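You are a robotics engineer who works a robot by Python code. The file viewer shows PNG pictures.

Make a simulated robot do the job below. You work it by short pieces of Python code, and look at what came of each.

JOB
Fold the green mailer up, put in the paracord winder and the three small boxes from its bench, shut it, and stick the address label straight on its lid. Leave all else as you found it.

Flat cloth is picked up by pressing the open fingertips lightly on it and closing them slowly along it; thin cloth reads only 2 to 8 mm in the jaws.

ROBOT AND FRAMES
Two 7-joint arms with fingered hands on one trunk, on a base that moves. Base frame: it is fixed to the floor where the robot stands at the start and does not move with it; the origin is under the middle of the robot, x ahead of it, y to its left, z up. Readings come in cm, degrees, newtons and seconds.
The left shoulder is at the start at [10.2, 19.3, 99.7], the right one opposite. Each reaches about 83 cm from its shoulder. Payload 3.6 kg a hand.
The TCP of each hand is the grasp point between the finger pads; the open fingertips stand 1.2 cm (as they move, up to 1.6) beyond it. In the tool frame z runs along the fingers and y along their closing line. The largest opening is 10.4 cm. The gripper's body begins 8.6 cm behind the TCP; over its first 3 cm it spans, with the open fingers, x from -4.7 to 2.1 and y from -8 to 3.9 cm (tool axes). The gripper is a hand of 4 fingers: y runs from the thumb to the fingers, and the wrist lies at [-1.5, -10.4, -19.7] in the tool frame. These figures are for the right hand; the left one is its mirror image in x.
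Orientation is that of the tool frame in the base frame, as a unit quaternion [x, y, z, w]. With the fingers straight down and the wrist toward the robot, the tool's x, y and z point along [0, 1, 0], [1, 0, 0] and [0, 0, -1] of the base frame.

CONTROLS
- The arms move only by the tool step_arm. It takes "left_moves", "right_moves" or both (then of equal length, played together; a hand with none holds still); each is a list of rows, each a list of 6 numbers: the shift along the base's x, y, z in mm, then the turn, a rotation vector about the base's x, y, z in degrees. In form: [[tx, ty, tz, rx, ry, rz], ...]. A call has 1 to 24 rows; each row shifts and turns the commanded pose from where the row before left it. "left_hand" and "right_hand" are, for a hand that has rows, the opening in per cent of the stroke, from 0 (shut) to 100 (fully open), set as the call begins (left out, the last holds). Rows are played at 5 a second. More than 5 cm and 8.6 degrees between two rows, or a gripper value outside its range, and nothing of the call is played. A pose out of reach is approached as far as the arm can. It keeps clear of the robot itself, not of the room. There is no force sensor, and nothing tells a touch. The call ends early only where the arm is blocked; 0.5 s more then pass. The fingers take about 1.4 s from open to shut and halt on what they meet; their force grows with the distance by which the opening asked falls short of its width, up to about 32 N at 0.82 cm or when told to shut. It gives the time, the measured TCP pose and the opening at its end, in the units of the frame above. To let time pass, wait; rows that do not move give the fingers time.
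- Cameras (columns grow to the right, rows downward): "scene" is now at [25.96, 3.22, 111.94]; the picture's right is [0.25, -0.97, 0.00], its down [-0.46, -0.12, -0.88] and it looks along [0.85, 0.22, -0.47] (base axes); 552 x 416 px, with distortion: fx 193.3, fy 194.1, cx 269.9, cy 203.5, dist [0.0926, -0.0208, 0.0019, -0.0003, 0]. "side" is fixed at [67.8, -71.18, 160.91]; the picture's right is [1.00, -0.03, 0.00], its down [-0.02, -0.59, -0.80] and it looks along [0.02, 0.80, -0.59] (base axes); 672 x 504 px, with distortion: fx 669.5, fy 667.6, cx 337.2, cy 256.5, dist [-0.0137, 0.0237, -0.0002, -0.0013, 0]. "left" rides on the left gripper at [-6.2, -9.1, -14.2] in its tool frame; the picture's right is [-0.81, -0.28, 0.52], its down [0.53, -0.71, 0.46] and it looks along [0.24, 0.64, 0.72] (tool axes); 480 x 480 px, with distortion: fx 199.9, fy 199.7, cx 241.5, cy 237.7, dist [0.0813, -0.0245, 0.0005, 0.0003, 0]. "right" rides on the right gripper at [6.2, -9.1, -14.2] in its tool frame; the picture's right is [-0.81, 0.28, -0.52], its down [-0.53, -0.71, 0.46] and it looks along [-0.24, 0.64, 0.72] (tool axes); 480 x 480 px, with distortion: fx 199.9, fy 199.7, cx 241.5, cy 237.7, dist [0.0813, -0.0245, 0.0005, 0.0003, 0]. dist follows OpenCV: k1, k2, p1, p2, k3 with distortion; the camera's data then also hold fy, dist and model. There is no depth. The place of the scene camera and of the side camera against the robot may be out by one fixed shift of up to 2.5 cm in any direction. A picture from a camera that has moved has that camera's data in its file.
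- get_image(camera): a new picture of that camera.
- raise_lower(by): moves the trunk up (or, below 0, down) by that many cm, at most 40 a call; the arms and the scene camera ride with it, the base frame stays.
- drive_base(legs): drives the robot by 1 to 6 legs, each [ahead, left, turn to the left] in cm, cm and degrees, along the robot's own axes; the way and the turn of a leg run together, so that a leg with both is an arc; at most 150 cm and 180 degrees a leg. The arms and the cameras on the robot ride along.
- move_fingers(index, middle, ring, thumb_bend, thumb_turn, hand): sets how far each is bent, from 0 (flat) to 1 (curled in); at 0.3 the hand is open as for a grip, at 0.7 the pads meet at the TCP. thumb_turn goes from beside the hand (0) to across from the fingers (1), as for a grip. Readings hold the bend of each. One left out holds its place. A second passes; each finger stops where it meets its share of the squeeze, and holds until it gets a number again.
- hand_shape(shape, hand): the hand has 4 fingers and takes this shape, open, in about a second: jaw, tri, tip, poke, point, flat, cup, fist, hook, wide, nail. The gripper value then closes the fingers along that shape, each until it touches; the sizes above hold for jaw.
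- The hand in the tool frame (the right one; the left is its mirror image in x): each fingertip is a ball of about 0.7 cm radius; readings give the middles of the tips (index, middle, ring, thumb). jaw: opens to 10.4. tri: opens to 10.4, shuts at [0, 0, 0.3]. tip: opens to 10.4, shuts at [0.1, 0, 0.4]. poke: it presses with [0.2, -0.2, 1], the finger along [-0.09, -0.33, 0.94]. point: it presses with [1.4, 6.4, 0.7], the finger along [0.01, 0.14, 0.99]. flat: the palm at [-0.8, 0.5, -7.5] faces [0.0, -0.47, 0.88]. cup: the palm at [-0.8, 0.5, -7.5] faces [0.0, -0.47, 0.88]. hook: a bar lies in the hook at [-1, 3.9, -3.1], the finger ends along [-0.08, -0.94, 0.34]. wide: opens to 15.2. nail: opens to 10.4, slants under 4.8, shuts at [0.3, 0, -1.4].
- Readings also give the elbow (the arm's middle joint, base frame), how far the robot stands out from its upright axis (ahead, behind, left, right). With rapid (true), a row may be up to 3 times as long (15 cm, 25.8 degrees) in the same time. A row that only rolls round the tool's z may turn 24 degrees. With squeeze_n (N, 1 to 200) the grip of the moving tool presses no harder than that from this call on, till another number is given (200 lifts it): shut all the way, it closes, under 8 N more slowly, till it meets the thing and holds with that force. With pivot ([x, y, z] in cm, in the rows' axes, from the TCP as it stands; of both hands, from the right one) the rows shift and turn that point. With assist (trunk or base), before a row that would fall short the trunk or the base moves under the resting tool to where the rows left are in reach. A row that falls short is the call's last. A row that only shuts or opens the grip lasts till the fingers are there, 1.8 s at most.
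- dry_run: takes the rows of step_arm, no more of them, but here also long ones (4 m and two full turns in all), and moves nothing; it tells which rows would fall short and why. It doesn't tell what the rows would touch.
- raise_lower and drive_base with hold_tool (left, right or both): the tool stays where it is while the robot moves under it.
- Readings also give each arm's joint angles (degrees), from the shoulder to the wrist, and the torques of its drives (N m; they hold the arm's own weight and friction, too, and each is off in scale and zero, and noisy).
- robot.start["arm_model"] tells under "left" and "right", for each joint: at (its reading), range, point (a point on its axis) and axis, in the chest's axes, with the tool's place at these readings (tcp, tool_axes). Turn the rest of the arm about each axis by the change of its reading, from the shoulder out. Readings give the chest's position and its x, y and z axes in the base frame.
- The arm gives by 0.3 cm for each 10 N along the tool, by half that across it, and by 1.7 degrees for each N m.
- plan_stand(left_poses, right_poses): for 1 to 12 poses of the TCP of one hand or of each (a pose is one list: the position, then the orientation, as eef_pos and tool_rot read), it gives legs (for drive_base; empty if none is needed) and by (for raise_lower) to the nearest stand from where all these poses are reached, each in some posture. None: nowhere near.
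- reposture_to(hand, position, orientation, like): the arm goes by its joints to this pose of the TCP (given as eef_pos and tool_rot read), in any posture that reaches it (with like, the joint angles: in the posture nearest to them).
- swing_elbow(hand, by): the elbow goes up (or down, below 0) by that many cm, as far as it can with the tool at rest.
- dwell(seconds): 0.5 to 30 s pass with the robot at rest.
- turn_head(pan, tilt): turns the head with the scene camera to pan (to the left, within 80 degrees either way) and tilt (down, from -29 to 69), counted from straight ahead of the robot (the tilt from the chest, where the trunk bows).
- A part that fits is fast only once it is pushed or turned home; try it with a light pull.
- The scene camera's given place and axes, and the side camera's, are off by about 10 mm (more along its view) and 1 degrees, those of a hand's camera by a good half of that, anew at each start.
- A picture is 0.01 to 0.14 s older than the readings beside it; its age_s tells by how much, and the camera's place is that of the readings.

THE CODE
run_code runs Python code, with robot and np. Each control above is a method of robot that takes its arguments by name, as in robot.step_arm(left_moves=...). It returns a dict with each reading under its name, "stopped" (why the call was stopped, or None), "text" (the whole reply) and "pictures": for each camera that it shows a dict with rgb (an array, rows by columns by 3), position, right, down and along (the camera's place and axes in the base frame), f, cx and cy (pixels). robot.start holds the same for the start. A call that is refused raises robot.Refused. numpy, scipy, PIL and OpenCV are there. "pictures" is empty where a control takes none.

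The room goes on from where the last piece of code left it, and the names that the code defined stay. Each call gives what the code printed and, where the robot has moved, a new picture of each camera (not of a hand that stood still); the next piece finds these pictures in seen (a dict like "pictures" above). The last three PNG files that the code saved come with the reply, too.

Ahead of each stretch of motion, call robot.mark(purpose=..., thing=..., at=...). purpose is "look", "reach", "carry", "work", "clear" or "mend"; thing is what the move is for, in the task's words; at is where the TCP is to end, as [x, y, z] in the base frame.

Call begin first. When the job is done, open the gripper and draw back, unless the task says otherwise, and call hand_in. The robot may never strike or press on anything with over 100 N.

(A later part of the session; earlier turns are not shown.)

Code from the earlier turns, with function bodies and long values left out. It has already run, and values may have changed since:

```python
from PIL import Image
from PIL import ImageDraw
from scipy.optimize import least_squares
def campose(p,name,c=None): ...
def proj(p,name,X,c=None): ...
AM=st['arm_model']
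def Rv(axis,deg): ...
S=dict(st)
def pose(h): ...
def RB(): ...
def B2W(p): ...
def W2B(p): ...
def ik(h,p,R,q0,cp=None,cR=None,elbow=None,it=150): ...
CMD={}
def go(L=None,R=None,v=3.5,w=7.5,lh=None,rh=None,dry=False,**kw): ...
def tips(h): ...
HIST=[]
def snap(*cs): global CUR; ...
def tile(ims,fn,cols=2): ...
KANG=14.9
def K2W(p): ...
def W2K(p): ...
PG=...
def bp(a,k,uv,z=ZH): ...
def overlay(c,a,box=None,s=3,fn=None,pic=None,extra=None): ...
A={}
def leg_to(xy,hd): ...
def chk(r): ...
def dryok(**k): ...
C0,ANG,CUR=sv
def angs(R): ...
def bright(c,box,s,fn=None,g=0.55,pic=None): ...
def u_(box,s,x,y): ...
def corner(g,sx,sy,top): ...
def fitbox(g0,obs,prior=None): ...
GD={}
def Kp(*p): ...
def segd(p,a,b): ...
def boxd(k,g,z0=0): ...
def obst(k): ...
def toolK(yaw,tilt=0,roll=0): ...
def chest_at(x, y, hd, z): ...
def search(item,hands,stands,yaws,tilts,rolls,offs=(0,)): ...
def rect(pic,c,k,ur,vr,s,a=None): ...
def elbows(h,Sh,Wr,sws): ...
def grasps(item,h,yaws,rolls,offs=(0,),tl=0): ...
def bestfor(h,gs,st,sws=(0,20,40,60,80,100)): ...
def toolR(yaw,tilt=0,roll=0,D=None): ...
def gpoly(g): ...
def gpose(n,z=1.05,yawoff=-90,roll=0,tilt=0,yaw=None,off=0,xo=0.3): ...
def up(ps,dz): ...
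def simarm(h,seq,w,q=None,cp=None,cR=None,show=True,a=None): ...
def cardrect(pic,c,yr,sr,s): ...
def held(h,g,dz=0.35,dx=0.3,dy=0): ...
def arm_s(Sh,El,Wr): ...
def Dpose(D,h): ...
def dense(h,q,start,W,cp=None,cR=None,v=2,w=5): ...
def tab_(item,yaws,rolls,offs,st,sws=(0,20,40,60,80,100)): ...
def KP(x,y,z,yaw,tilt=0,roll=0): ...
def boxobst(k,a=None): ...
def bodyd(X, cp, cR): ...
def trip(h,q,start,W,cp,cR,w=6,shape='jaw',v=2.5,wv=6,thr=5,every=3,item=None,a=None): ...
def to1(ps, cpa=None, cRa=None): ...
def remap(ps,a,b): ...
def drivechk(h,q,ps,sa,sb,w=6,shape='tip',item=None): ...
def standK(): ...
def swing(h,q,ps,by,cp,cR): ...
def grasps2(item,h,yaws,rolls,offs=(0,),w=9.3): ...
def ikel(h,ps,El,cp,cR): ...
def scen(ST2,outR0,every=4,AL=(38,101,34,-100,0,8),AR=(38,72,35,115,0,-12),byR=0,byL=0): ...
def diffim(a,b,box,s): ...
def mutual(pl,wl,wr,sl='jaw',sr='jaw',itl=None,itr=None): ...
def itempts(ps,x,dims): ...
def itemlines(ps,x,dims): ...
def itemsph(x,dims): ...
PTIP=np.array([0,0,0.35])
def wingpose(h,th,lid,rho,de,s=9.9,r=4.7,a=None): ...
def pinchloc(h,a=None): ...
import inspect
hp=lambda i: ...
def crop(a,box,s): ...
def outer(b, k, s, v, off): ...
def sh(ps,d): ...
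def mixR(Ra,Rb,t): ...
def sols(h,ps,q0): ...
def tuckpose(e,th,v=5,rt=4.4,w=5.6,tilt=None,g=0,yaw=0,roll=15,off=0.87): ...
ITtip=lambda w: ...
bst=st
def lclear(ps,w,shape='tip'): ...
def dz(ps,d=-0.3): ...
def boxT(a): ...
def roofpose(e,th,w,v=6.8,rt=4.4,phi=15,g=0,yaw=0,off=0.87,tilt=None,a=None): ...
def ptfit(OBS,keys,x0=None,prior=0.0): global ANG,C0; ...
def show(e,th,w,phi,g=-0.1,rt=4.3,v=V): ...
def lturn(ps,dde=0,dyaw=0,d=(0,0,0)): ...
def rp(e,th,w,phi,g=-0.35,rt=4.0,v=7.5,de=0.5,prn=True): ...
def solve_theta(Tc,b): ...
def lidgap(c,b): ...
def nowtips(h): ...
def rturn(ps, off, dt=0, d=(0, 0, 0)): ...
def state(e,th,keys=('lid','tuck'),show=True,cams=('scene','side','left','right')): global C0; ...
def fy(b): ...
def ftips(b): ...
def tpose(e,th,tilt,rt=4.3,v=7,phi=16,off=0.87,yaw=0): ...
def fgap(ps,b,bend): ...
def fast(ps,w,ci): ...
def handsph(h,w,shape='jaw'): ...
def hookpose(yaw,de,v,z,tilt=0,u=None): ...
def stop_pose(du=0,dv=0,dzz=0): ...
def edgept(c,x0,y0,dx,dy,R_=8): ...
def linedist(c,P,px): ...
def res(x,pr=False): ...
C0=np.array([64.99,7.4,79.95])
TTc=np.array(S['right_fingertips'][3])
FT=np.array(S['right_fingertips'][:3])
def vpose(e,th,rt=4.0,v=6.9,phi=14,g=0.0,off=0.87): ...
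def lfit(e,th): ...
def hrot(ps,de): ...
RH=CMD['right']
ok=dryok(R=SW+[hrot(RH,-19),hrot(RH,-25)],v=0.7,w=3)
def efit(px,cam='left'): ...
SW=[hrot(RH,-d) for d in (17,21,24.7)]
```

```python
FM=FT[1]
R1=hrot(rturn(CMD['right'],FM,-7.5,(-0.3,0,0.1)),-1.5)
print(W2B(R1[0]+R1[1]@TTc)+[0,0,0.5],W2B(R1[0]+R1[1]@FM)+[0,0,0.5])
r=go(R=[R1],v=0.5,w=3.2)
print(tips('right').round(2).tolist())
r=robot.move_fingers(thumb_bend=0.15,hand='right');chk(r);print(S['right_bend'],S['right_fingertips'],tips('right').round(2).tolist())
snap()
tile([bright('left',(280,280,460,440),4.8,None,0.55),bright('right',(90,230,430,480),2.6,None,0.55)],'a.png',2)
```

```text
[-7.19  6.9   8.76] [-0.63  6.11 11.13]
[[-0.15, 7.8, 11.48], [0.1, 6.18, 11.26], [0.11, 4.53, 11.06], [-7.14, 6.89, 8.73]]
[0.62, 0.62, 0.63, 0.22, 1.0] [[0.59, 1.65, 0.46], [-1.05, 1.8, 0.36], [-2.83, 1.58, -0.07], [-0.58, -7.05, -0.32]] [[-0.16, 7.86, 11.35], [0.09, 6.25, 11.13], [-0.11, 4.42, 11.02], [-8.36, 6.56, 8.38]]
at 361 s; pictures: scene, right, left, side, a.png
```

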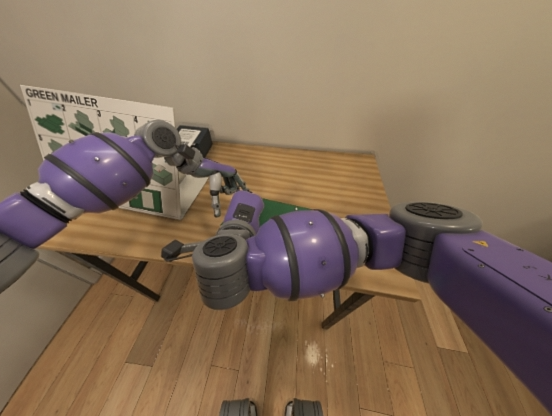

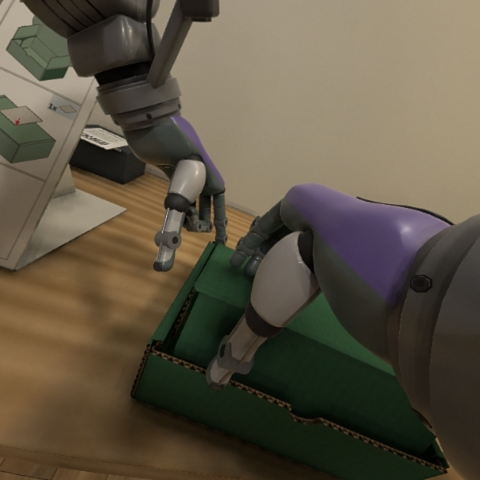

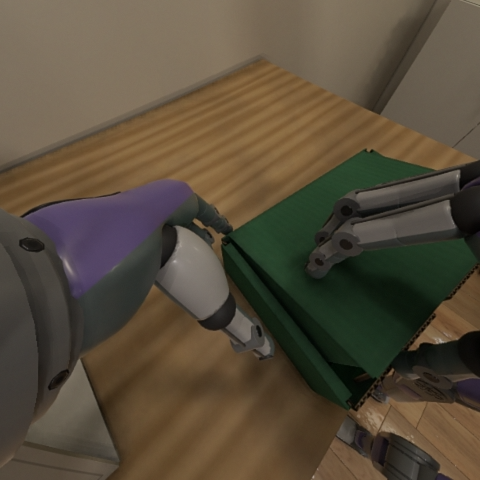

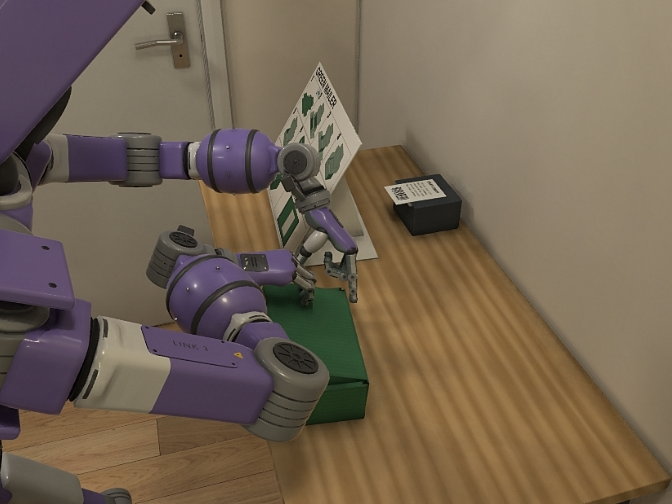

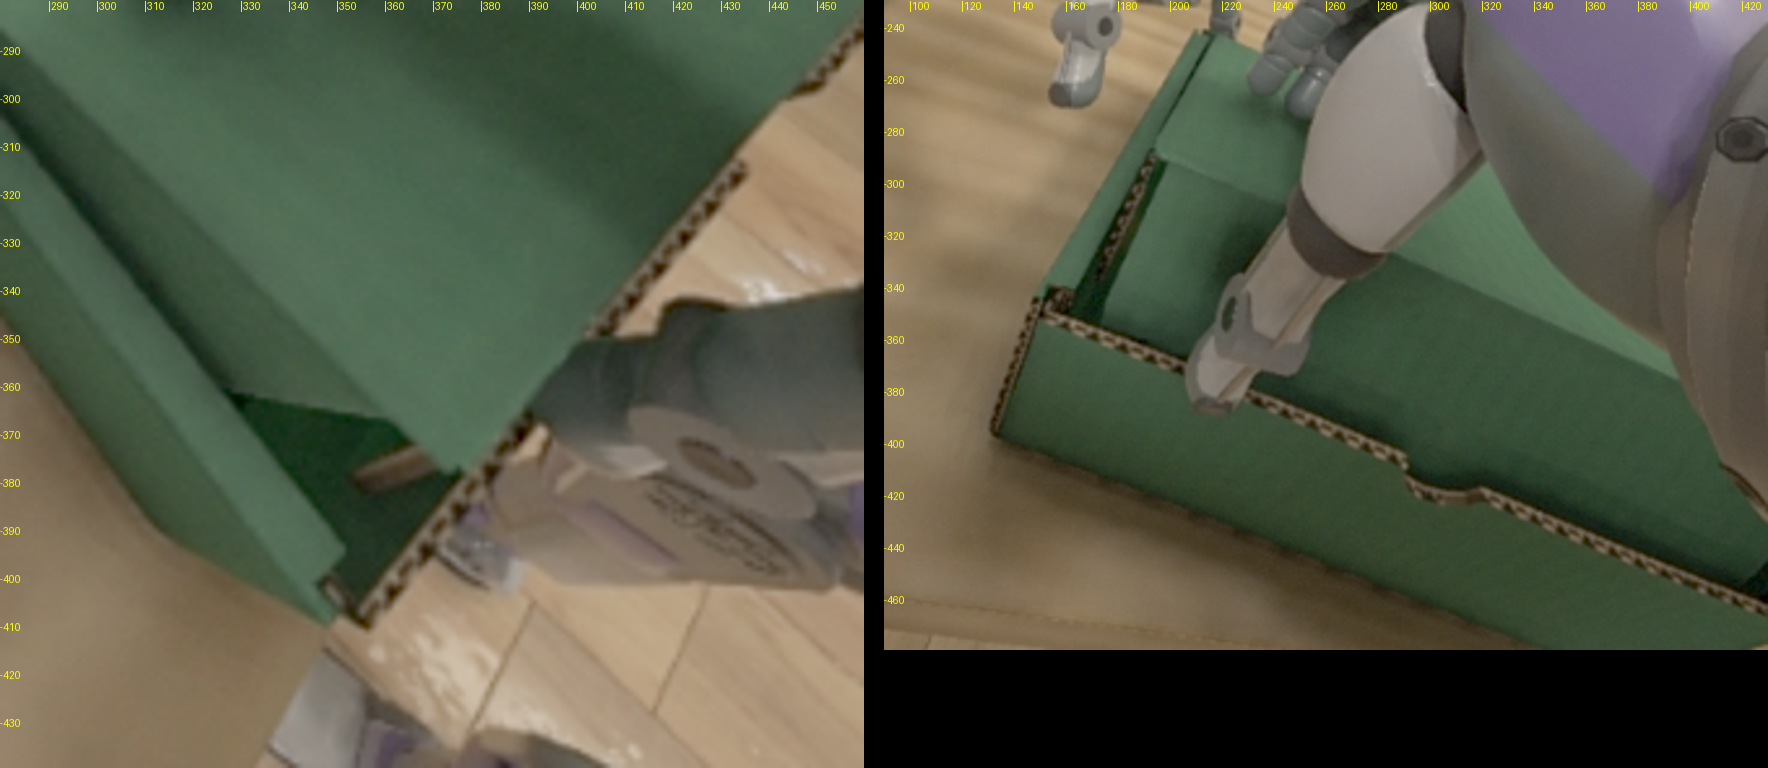

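```python
A.update(lid=94-19,tuck=95)
ptfit([('left','F',(-14.6,11.2),(356,410)),('left','lid',(29,10.45),(373,378)),('left','base',(-7.4,11.5),(313,391)),('right','F',(-14.6,11.2),(149.5,349.5)),('right','base',(-7.4,11.5),(131,397)),('right','lid',(29,10.45),(194.5,286)),('right','B',(14.65,11.2),(213,241)),('side','base',(7.4,-11.5),(363.5,416.5))],['lid'])
print('e',94-A['lid'],W2K(C0),W2K(B2W(bp(A,'base',PG['base']))).round(1).tolist())
print(tips('right').round(2).tolist(),[lidgap(c,A) for c in tips('right')[:3]],tips('left')[0])
tile([overlay('left',A,(200,130,480,430),2.6),overlay('right',A,(90,200,470,480),2.3)],'a.png',2)
```

```text
[64.68  7.31  7.24 76.92] [-0.2  0.9  0.6  0.4 -2.4 -3.7  1.9  1.3  0.  -1.2 -0.2  0.   0.7 -1.5 -0.4 -1.6]
e 17.099999999999994 [ 9.19 35.01  0.05] [[0.3, 24.6, 0.2], [3.4, 47.4, 0.2], [18.1, 45.4, 0.2], [15.0, 22.6, 0.2]]
[[0.25, 7.91, 11.35], [0.49, 6.3, 11.13], [0.26, 4.47, 11.02], [-7.96, 6.71, 8.38]] [(np.float64(0.72), np.float64(8.5)), (np.float64(0.58), np.float64(8.2)), (np.float64(0.41), np.float64(8.4))] [9.37 9.63 6.11]
at 361 s; pictures: a.png
```

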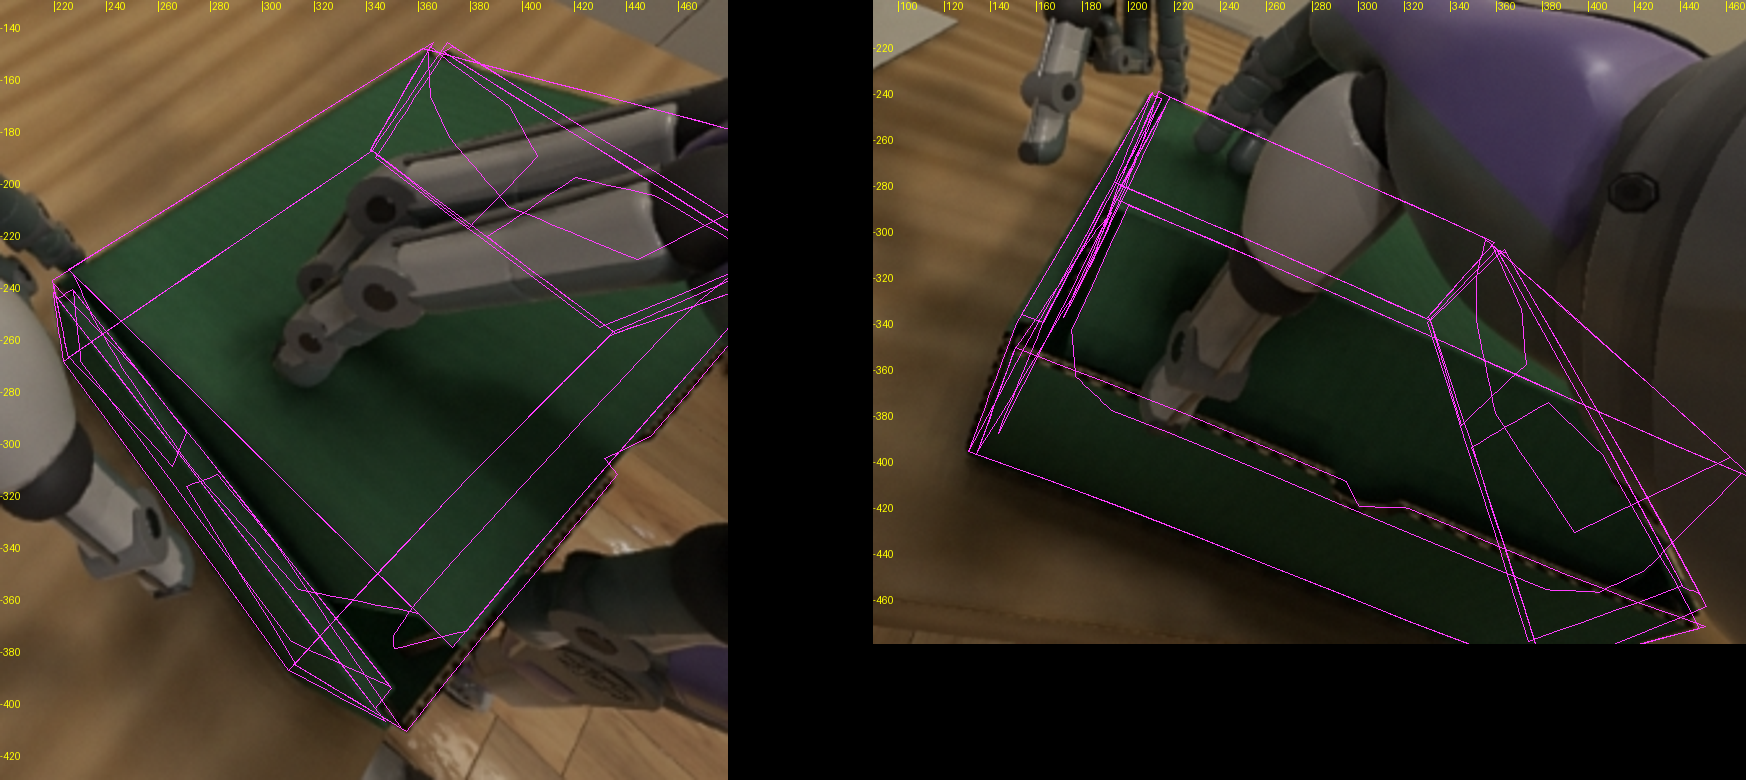

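```python
TTn=np.array(S['right_fingertips'][3]);R0=CMD['right'];m0=tips('right')[1];dev=W2B(pose('right')[0])-W2B(R0[0]);print(dev,angs(R0[1]))
SW=[]
for f,dt in ((0.35,-11),(0.7,-18),(1,-23)):
    tgt=np.array([-0.25,6.3,8.35]);d=(tgt-m0)*f;d[0]-=0.12*np.sin(np.pi*f)
    ps=rturn(R0,FM,dt,d);SW.append(ps);print(W2B(ps[0]+ps[1]@TTn)+dev,W2B(ps[0]+ps[1]@FM)+dev,mutual({'left':[CMD['left']],'right':[ps]},10,8,'tip','jaw'))
if dryok(R=SW,v=0.5,w=3.5):
    robot.mark(purpose='work',thing="green mailer's lid, pressed shut",at=[float(x) for x in SW[-1][0]])
    r=go(R=SW,v=0.5,w=3.5)
    snap();print(tips('right').round(2).tolist(),W2B(pose('right')[0])-W2B(CMD['right'][0]),S['right_fingertips'])
    A.update(lid=94,tuck=90)
    tile([bright('left',(200,130,480,430),2.6,None,0.6),bright('right',(90,200,470,480),2.3,None,0.6)],'a.png',2)
    tile([overlay('left',A,(200,130,480,430),2.6),overlay('side',A,(240,260,400,440),4.3)],'b.png',2)
```

```text
[0.15 0.03 0.4 ] [ 4.8 23.4 12.9]
[-8.69  6.7   8.99] [-0.44  6.2  10.05] (5.1, 0, 'thumb', 'idxtip')
[-9.    6.7   9.03] [-0.69  6.21  9.08] (5.1, 0, 'thumb', 'idxtip')
[-9.1   6.7   8.93] [-0.81  6.21  8.25] (5.2, 0, 'thumb', 'idxtip')
dry 8 every row is in reach
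right fingertips at the last pose, as now bent (base frame): [[63.2, 15.1, 88.3], [63.3, 13.4, 87.9], [63.5, 11.7, 87.9], [54.7, 12.6, 88.8]]
[[-0.45, 7.88, 8.66], [-0.52, 6.22, 8.38], [-0.95, 4.57, 8.41], [-9.22, 6.49, 9.14]] [ 0.08 -0.    0.65] [[0.59, 1.65, 0.46], [-1.09, 1.61, 0.34], [-2.69, 1.2, -0.09], [-0.78, -7.1, -0.36]]
at 365 s; pictures: scene, right, side, a.png, b.png
```

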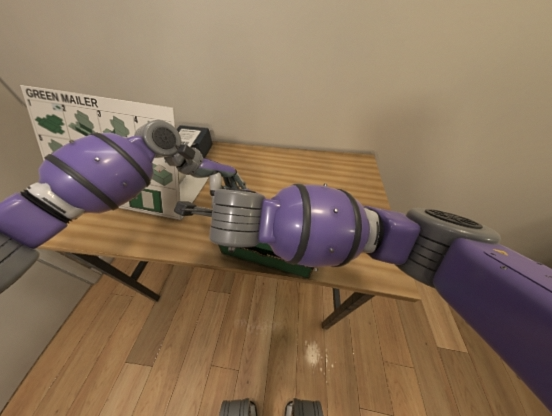

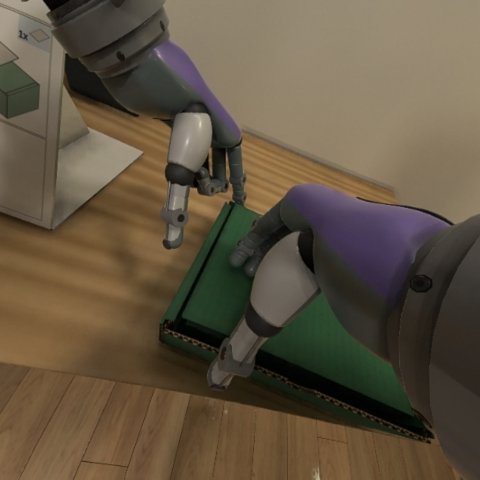

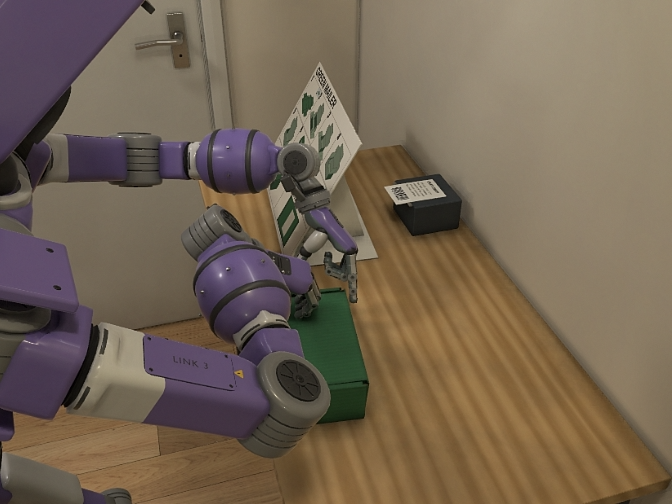

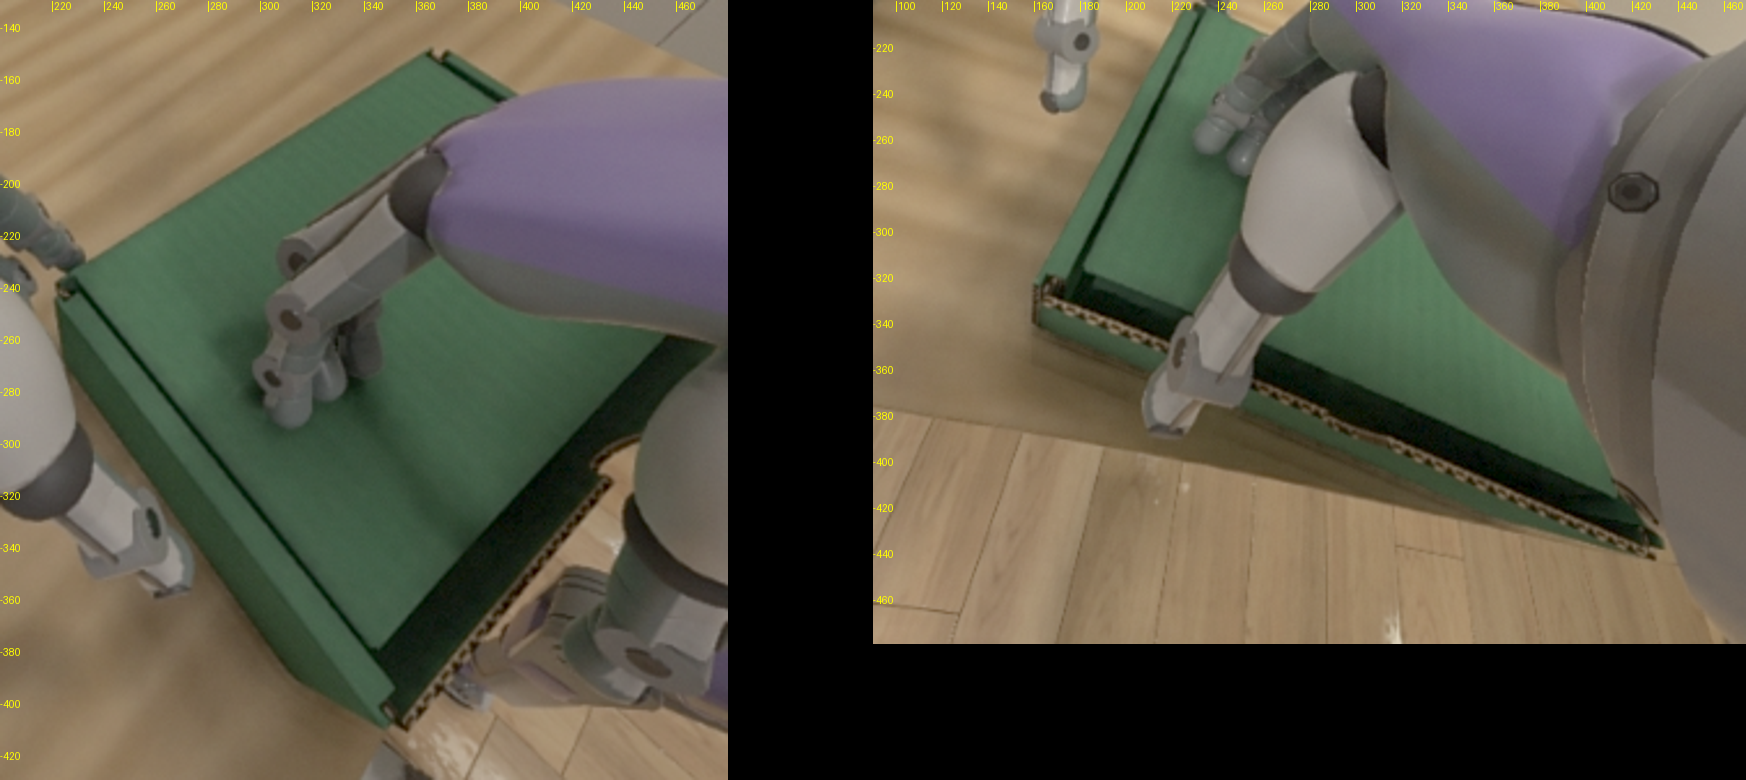

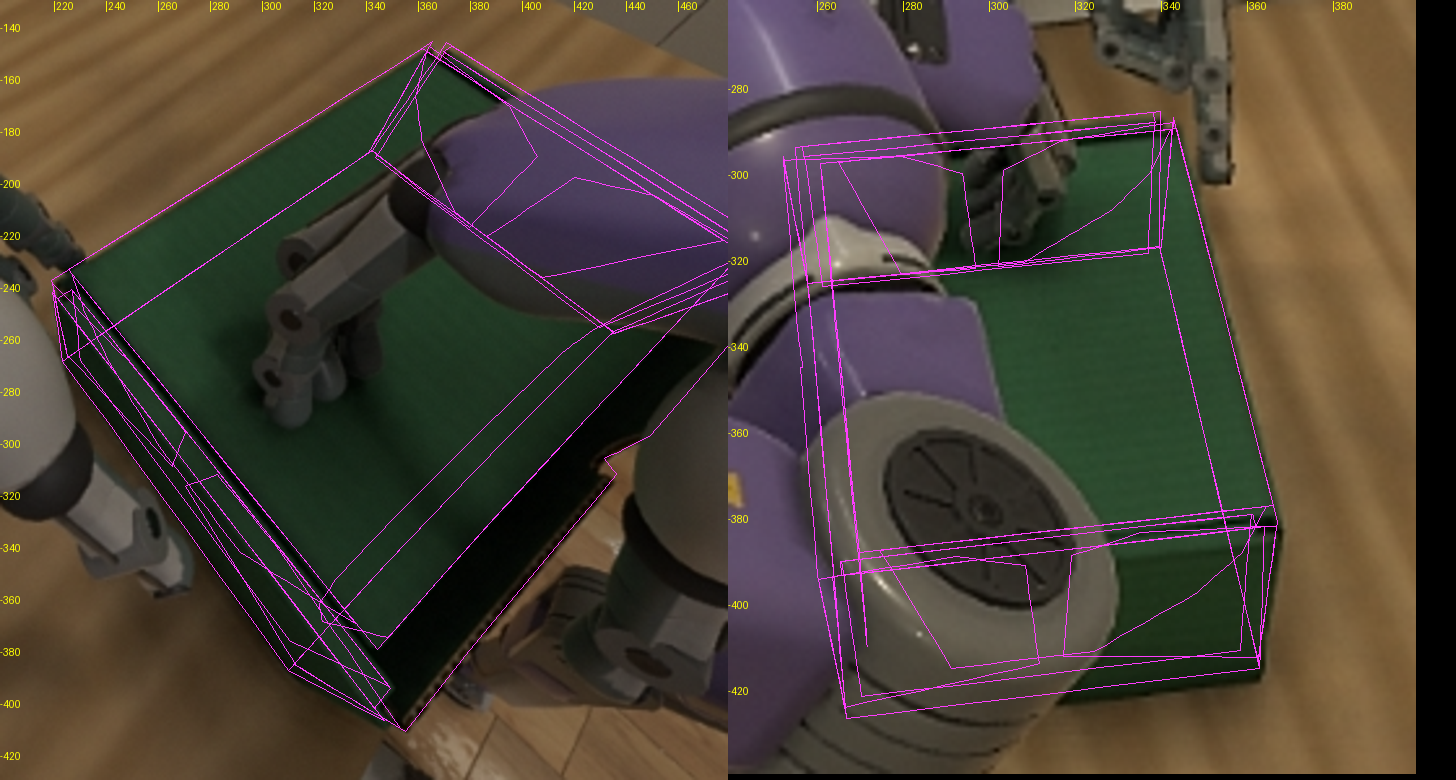

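```python
RP_=sh(CMD['right'],(0.1,0,-0.5))
r=go(R=[RP_],v=0.25)
print(tips('right').round(2).tolist(),W2B(pose('right')[0])-W2B(CMD['right'][0]))
snap();i1=bright('left',(280,300,440,430),5,None,0.6)
robot.mark(purpose='clear',thing="green mailer's lid",at=[float(x) for x in sh(RP_,(0,0,2))[0]])
r=go(R=[sh(RP_,(0,0,0.8)),sh(RP_,(0,0,2.0))],v=[0.4,0.6])
print(tips('right').round(2).tolist(),W2B(pose('right')[0])-W2B(CMD['right'][0]))
snap()
tile([i1,bright('left',(280,300,440,430),5,None,0.6)],'a.png',2)
```

```text
[[-0.06, 7.94, 8.6], [-0.12, 6.32, 8.29], [-0.28, 4.74, 8.24], [-8.83, 6.53, 9.0]] [0.37 0.05 1.07]
[[-0.31, 7.84, 9.74], [-0.29, 6.15, 9.43], [-0.7, 4.73, 9.35], [-9.08, 6.42, 10.24]] [ 0.12 -0.05  0.23]
at 369 s; pictures: scene, right, side, a.png
```

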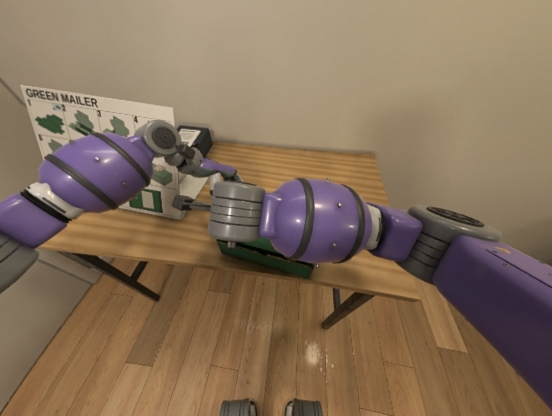

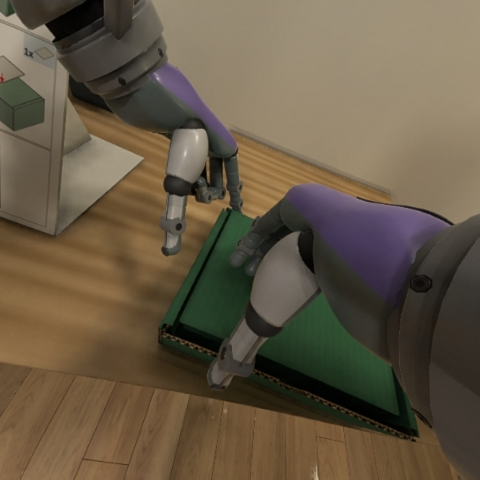

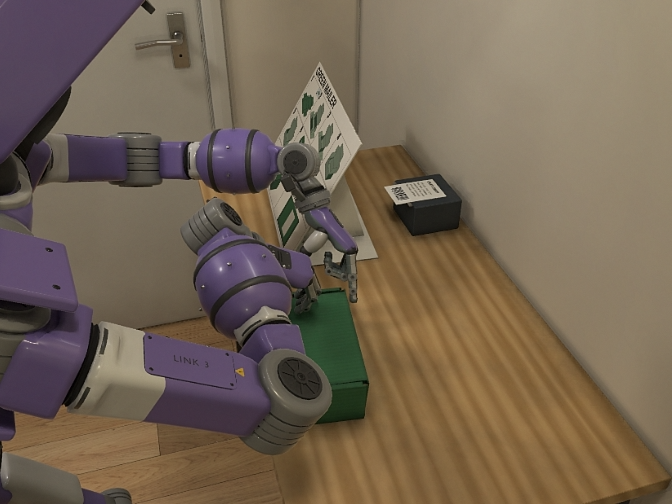

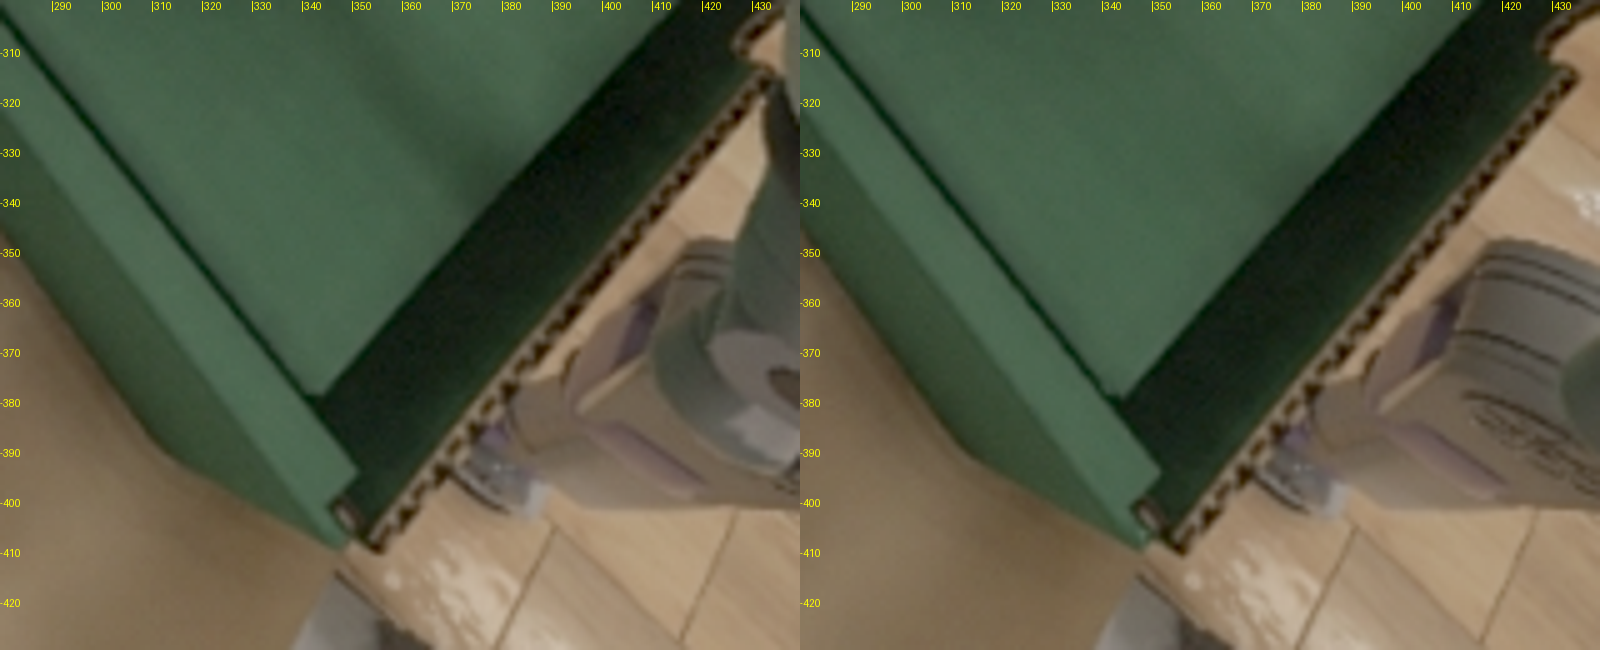

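```python
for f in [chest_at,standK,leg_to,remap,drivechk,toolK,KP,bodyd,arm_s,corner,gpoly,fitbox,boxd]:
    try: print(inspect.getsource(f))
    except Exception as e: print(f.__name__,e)
print(GD['disp'],GD['label'],standK(),S['stands out'])
lab=Kp(43,72,7.3)
cand=[]
for i,hh in enumerate(HIST):
    d=[x for x in hh if isinstance(x,dict) and 'side' in x][0]
    for c in ('left','right'):
        if c in d:
            t,Rc=campose(d[c],c);Y=(lab-t)@Rc
            if Y[2]>0 and np.hypot(Y[0],Y[1])<1.15*Y[2]: cand.append((round(np.linalg.norm(lab-t),1),i,c,W2K(t).round()))
cand.sort(key=lambda x:x[0]);print(cand[:25])
```

```text
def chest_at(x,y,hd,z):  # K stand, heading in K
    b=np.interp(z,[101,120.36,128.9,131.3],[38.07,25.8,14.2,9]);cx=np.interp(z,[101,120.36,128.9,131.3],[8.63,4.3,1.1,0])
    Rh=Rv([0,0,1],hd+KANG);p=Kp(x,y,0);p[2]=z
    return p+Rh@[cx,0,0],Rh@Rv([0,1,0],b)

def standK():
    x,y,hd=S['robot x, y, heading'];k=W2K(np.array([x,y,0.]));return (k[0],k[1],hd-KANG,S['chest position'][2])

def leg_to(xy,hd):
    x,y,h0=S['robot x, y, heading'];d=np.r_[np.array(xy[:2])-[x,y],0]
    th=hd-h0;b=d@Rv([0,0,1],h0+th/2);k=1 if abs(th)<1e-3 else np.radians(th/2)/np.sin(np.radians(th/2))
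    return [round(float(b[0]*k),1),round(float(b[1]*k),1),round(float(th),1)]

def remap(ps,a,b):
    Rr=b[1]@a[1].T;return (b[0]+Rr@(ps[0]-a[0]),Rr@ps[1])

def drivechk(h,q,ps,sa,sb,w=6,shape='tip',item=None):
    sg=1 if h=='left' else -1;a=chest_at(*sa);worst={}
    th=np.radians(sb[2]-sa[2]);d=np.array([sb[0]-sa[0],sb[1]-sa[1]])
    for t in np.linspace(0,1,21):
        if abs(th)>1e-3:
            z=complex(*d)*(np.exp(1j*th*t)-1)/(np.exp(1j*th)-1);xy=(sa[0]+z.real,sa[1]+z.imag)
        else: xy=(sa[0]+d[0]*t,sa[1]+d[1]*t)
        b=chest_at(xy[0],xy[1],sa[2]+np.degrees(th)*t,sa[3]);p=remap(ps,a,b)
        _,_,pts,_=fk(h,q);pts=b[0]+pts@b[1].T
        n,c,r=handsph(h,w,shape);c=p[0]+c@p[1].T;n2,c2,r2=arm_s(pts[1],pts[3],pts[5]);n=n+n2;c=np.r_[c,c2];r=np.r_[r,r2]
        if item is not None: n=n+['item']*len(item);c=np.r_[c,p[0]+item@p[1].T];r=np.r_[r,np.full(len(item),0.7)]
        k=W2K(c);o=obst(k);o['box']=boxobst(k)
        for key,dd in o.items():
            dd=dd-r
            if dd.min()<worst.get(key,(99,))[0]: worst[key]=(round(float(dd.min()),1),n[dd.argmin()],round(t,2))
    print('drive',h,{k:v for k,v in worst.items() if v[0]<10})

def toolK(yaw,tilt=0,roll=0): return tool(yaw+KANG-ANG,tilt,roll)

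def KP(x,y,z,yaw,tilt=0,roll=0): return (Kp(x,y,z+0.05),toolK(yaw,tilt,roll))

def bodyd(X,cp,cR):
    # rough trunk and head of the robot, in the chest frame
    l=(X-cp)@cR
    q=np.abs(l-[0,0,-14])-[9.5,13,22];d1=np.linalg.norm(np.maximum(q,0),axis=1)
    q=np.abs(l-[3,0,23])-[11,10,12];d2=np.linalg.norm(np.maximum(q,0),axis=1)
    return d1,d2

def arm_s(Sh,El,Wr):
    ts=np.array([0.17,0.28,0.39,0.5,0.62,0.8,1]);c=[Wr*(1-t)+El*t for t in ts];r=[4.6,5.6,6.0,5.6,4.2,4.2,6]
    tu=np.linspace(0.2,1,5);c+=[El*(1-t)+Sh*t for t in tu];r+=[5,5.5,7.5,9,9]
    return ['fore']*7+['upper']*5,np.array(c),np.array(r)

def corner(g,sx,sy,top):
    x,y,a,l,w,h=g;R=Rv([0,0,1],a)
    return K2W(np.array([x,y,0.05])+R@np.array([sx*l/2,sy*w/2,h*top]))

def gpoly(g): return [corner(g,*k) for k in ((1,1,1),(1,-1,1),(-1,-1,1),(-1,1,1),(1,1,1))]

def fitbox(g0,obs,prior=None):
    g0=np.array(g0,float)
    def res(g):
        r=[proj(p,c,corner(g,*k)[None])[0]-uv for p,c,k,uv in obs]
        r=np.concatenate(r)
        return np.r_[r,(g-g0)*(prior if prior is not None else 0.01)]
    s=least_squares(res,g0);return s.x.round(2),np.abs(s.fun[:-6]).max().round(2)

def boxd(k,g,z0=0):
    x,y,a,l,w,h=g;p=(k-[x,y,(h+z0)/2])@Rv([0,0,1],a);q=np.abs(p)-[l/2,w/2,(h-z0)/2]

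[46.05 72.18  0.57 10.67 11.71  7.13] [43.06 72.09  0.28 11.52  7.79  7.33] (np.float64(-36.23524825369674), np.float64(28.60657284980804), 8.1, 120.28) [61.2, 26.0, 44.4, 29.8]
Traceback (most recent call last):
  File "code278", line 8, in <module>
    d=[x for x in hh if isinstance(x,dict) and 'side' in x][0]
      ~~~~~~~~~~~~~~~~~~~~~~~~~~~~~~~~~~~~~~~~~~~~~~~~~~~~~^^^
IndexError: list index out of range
at 369 s; pictures: none, as the robot has not moved
```

```python
print([list(x)[:4] for x in HIST[-1]],[list(x)[:4] for x in HIST[3]])
def hpics(i):
    return [x for x in HIST[i] if isinstance(x,dict) and any(isinstance(v,dict) and 'rgb' in v for v in x.values())][0]
cand=[]
for i in range(len(HIST)):
    try: d=hpics(i)
    except Exception: continue
    for c in ('left','right'):
        if c in d:
            t,Rc=campose(d[c],c);Y=(lab-t)@Rc
            if Y[2]>0 and np.hypot(Y[0],Y[1])<1.25*Y[2]: cand.append((round(float(np.linalg.norm(lab-t)),1),i,c,W2K(t).round().tolist()))
cand.sort(key=lambda x:x[0])
for c_ in cand[:22]: print(c_)
```

```text
[['stopped', 'text', 't', 'left_eef_pos'], ['scene', 'side', 'left', 'right']] [['stopped', 'text', 't', 'left_eef_pos'], ['scene', 'side', 'left', 'right']]
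(38.5, 89, 'left', [38.0, 110.0, 14.0])
(39.5, 88, 'left', [37.0, 109.0, 19.0])
(40.2, 90, 'left', [38.0, 110.0, 21.0])
(41.5, 88, 'right', [34.0, 60.0, 46.0])
(41.5, 89, 'right', [34.0, 60.0, 46.0])
(41.5, 90, 'right', [34.0, 60.0, 46.0])
(43.6, 82, 'right', [33.0, 58.0, 48.0])
(45.5, 72, 'left', [-2.0, 66.0, 15.0])
(45.5, 73, 'left', [-1.0, 66.0, 15.0])
(46.2, 77, 'left', [-2.0, 79.0, 15.0])
(46.7, 78, 'left', [-2.0, 77.0, 19.0])
(46.8, 71, 'left', [0.0, 75.0, 27.0])
(47.3, 96, 'left', [8.0, 52.0, 31.0])
(47.5, 74, 'left', [-2.0, 63.0, 21.0])
(47.5, 75, 'left', [-2.0, 63.0, 21.0])
(47.8, 94, 'left', [7.0, 55.0, 34.0])
(47.9, 95, 'left', [7.0, 55.0, 34.0])
(49.4, 108, 'right', [14.0, 41.0, 32.0])
(53.0, 97, 'left', [3.0, 45.0, 30.0])
(53.0, 98, 'left', [3.0, 45.0, 30.0])
(53.0, 126, 'right', [-0.0, 46.0, 24.0])
(53.1, 125, 'right', [-0.0, 46.0, 24.0])
at 369 s; pictures: none, as the robot has not moved
```

```python
def labcrop(i,c,half=45,s=6,g=0.8,poly=True):
    pic=hpics(i)[c];uv=proj(pic,c,lab[None])[0];box=tuple(int(x) for x in (uv[0]-half,uv[1]-half,uv[0]+half,uv[1]+half))
    im=Image.fromarray((255*(pic['rgb']/255.)**g).astype(np.uint8)).crop(box);im=im.resize((int(im.width*s),int(im.height*s)),Image.BICUBIC);d=ImageDraw.Draw(im)
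    if poly:
        for x,y in (proj(pic,c,np.array(gpoly(GD['label'])[:4]))+0.5-np.array(box[:2]))*s: d.ellipse([x-3,y-3,x+3,y+3],outline=(255,0,255))
    for x in range((box[0]//10+1)*10,box[2],10): d.text(((x+0.5-box[0])*s,0),'|%d'%x,fill=(255,255,0))
    for y in range((box[1]//10+1)*10,box[3],10): d.text((0,(y+0.5-box[1])*s-5),'-%d'%y,fill=(255,255,0))
    d.text((20,20),'%d %s'%(i,c),fill=(0,255,255));return im
print([(i,W2K(campose(hpics(i)['right'],'right')[0]).round().tolist(),proj(hpics(i)['right'],'right',lab[None])[0].round().tolist()) for i in range(106,116)])
tile([labcrop(89,'left'),labcrop(88,'right'),labcrop(108,'right'),labcrop(109,'right'),labcrop(88,'left'),labcrop(len(HIST)-1,'side')],'a.png',3)
```

```text
[(106, [-2.0, 44.0, 33.0], [149.0, 110.0]), (107, [4.0, 44.0, 38.0], [152.0, 111.0]), (108, [14.0, 41.0, 32.0], [105.0, 17.0]), (109, [11.0, 44.0, 31.0], [118.0, -22.0]), (110, [12.0, 44.0, 31.0], [94.0, -27.0]), (111, [10.0, 44.0, 32.0], [87.0, 2.0]), (112, [5.0, 44.0, 32.0], [105.0, 72.0]), (113, [5.0, 44.0, 32.0], [105.0, 72.0]), (114, [4.0, 45.0, 32.0], [106.0, 72.0]), (115, [4.0, 45.0, 32.0], [106.0, 72.0])]
at 369 s; pictures: a.png
```

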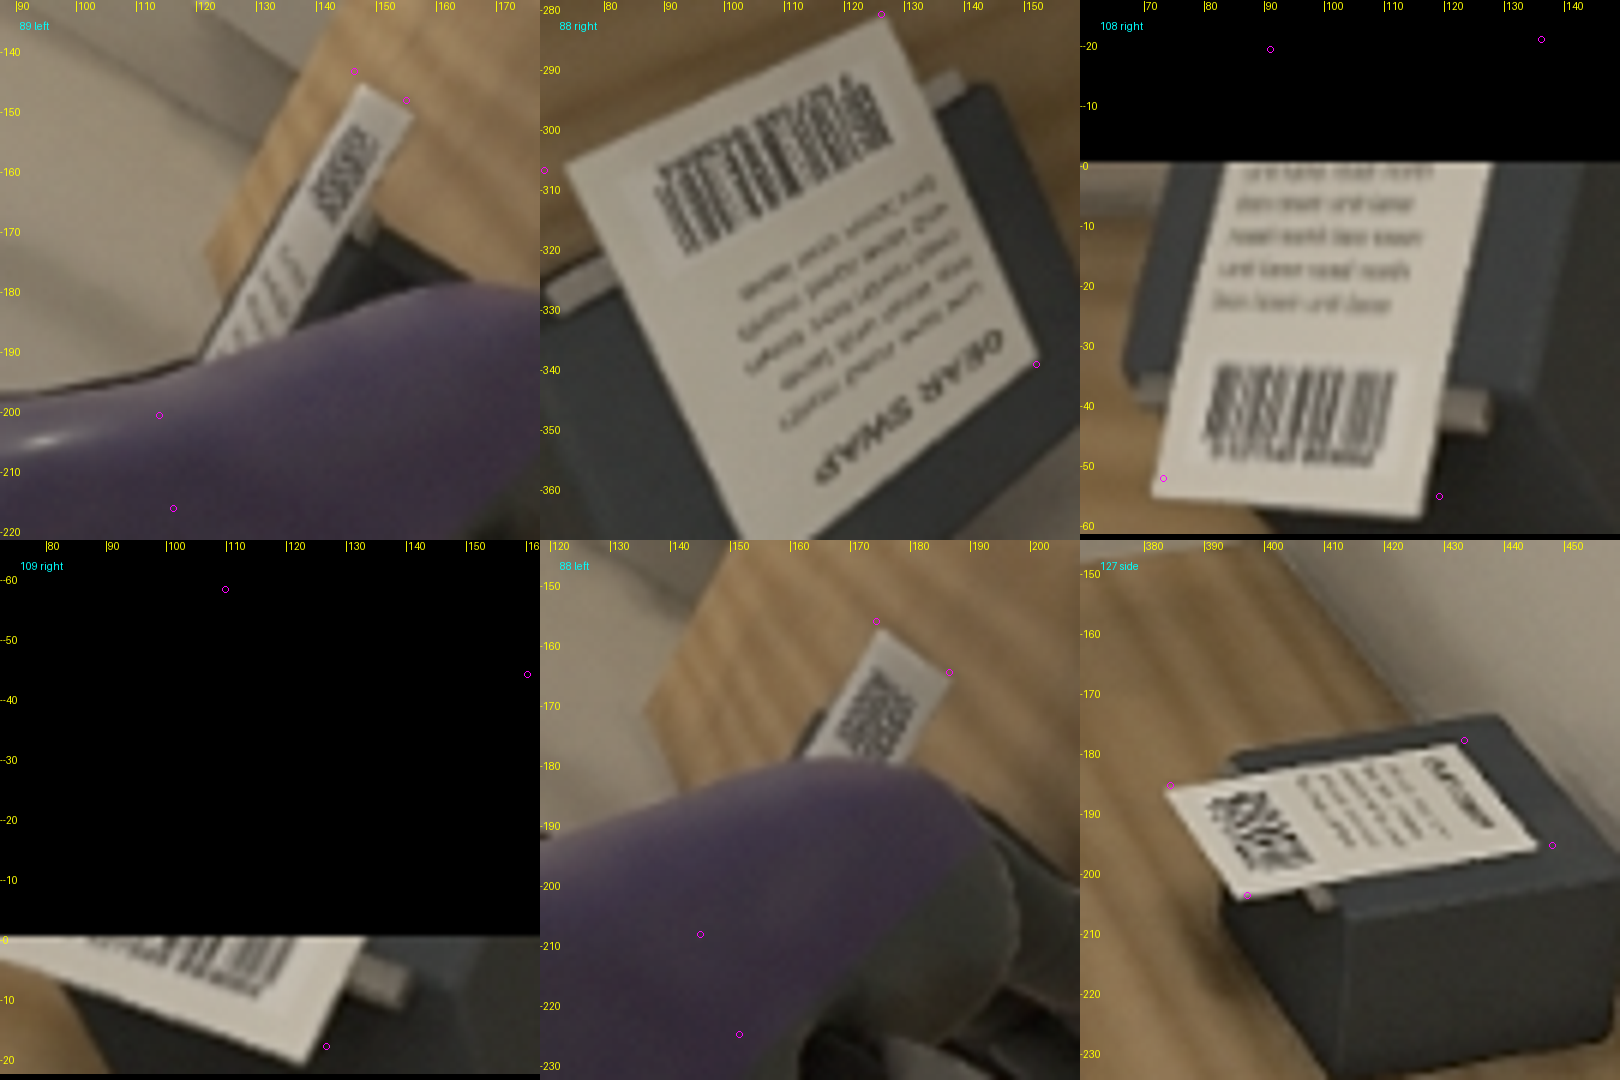

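```python
def RK(): return Rv([0,0,1],KANG)
def palmup(psi,pitch=0,roll=0):
    z=np.array([1,0,0.]);y=np.array([0,0,-1.]);R=np.c_[np.cross(y,z),y,z]
    return RK()@Rv([0,0,1],psi)@Rv([0,1,0],pitch)@Rv([1,0,0],roll)@R
GP=np.array([38.7,69.7,7.3])
def gpose(psi,back=0,dzz=0,pitch=0): 
    R=palmup(psi,pitch);return (K2W(GP+[0,0,dzz])-R@(PTIP+[0,0,back]),R)
A.update(lid=95,tuck=82,wL=89,wR=89,pitch=0)
def evalpose(h,ps,q,cp,cR,w=3,shape='tri',elbow=None):
    sg=1 if h=='left' else -1;Sh=cp+cR@[2,19.26*sg,0];q,e,El,Wr=ik(h,ps[0],ps[1],q,cp,cR,elbow=elbow)
    n,c,r=handsph(h,w,shape);c=ps[0]+c@ps[1].T;n2,c2,r2=arm_s(Sh,El,Wr);n=n+n2;c=np.r_[c,c2];r=np.r_[r,r2]
    k=W2K(c);o=obst(k);o['box']=boxobst(k);o['trunk'],o['head']=bodyd(c,cp,cR);nn=np.array(n)
    m={x:round(float((np.where(nn=='upper',99,o[x]) if x in('trunk','head') else o[x]-0) .__sub__(r).min()),1) for x in ('card','strut','box','table','wall','trunk')}
    return q,e,W2K(El).round(),m
rng=np.random.default_rng(1);rg=np.array(AM['right']['range'])
for stand in ((-16,42,15,120.3),(-16,42,30,120.3),(-20,45,20,111)):
  cp_,cR_=chest_at(*stand);print(stand,'shoulder',W2K(cp_+cR_@[2,-19.26,0]).round())
  ps=gpose(62);seen_=[]
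  for it in range(14):
    q0=rng.uniform(rg[:,0],rg[:,1])*0.8
    q,e,El,m=evalpose('right',ps,q0,cp_,cR_,elbow=Kp(10,20,15))
    if e<0.3 and not any(np.abs(q-s).max()<15 for s in seen_): seen_.append(q);print('  ',q.round().astype(int),El,m)
```

```text
(-16, 42, 15, 120.3) shoulder [-5. 25. 40.]
   [  64   11  -56   85 -150   45    9] [16. 27. 16.] {'card': 4.6, 'strut': 3.1, 'box': 2.5, 'table': 2.6, 'wall': 14.1, 'trunk': 17.4}
   [ 122   -1 -146   84  163   24  144] [25. 35. 40.] {'card': 4.6, 'strut': 3.1, 'box': 10.9, 'table': 2.6, 'wall': 14.1, 'trunk': 15.7}
   [  64   12  -57   85   30  -45 -171] [16. 27. 16.] {'card': 4.6, 'strut': 3.1, 'box': 2.6, 'table': 2.6, 'wall': 14.1, 'trunk': 17.4}
   [ 54   2 -39  85  26 -52 171] [11. 30. 13.] {'card': 4.6, 'strut': 3.1, 'box': -0.5, 'table': 2.6, 'wall': 14.1, 'trunk': 13.8}
(-16, 42, 30, 120.3) shoulder [-1. 28. 40.]
   [ 42  10 -22  98  23 -57 171] [11. 30. 11.] {'card': 4.6, 'strut': 3.1, 'box': -2.8, 'table': 2.6, 'wall': 14.1, 'trunk': 12.5}
   [  50   22  -38   98   25  -51 -171] [16. 27. 14.] {'card': 4.6, 'strut': 3.1, 'box': -0.0, 'table': 2.6, 'wall': 14.1, 'trunk': 17.4}
   [  49   21  -35   98 -155   52    7] [16. 27. 13.] {'card': 4.6, 'strut': 3.1, 'box': -0.5, 'table': 2.6, 'wall': 14.1, 'trunk': 16.8}
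(-20, 45, 20, 111) shoulder [-6. 30. 30.]
   [ 61   7 -25 101  30 -71 171] [11. 33.  4.] {'card': 4.6, 'strut': 3.1, 'box': -3.8, 'table': -2.0, 'wall': 14.1, 'trunk': 16.7}
   [  76   25  -51  101 -141   57   14] [18. 26. 10.] {'card': 4.6, 'strut': 3.1, 'box': -2.4, 'table': 2.6, 'wall': 14.1, 'trunk': 21.6}
   [  79   28  -56  101   40  -54 -162] [19. 26. 12.] {'card': 4.6, 'strut': 3.1, 'box': -0.5, 'table': 2.6, 'wall': 14.1, 'trunk': 22.1}
at 369 s; pictures: none, as the robot has not moved
```

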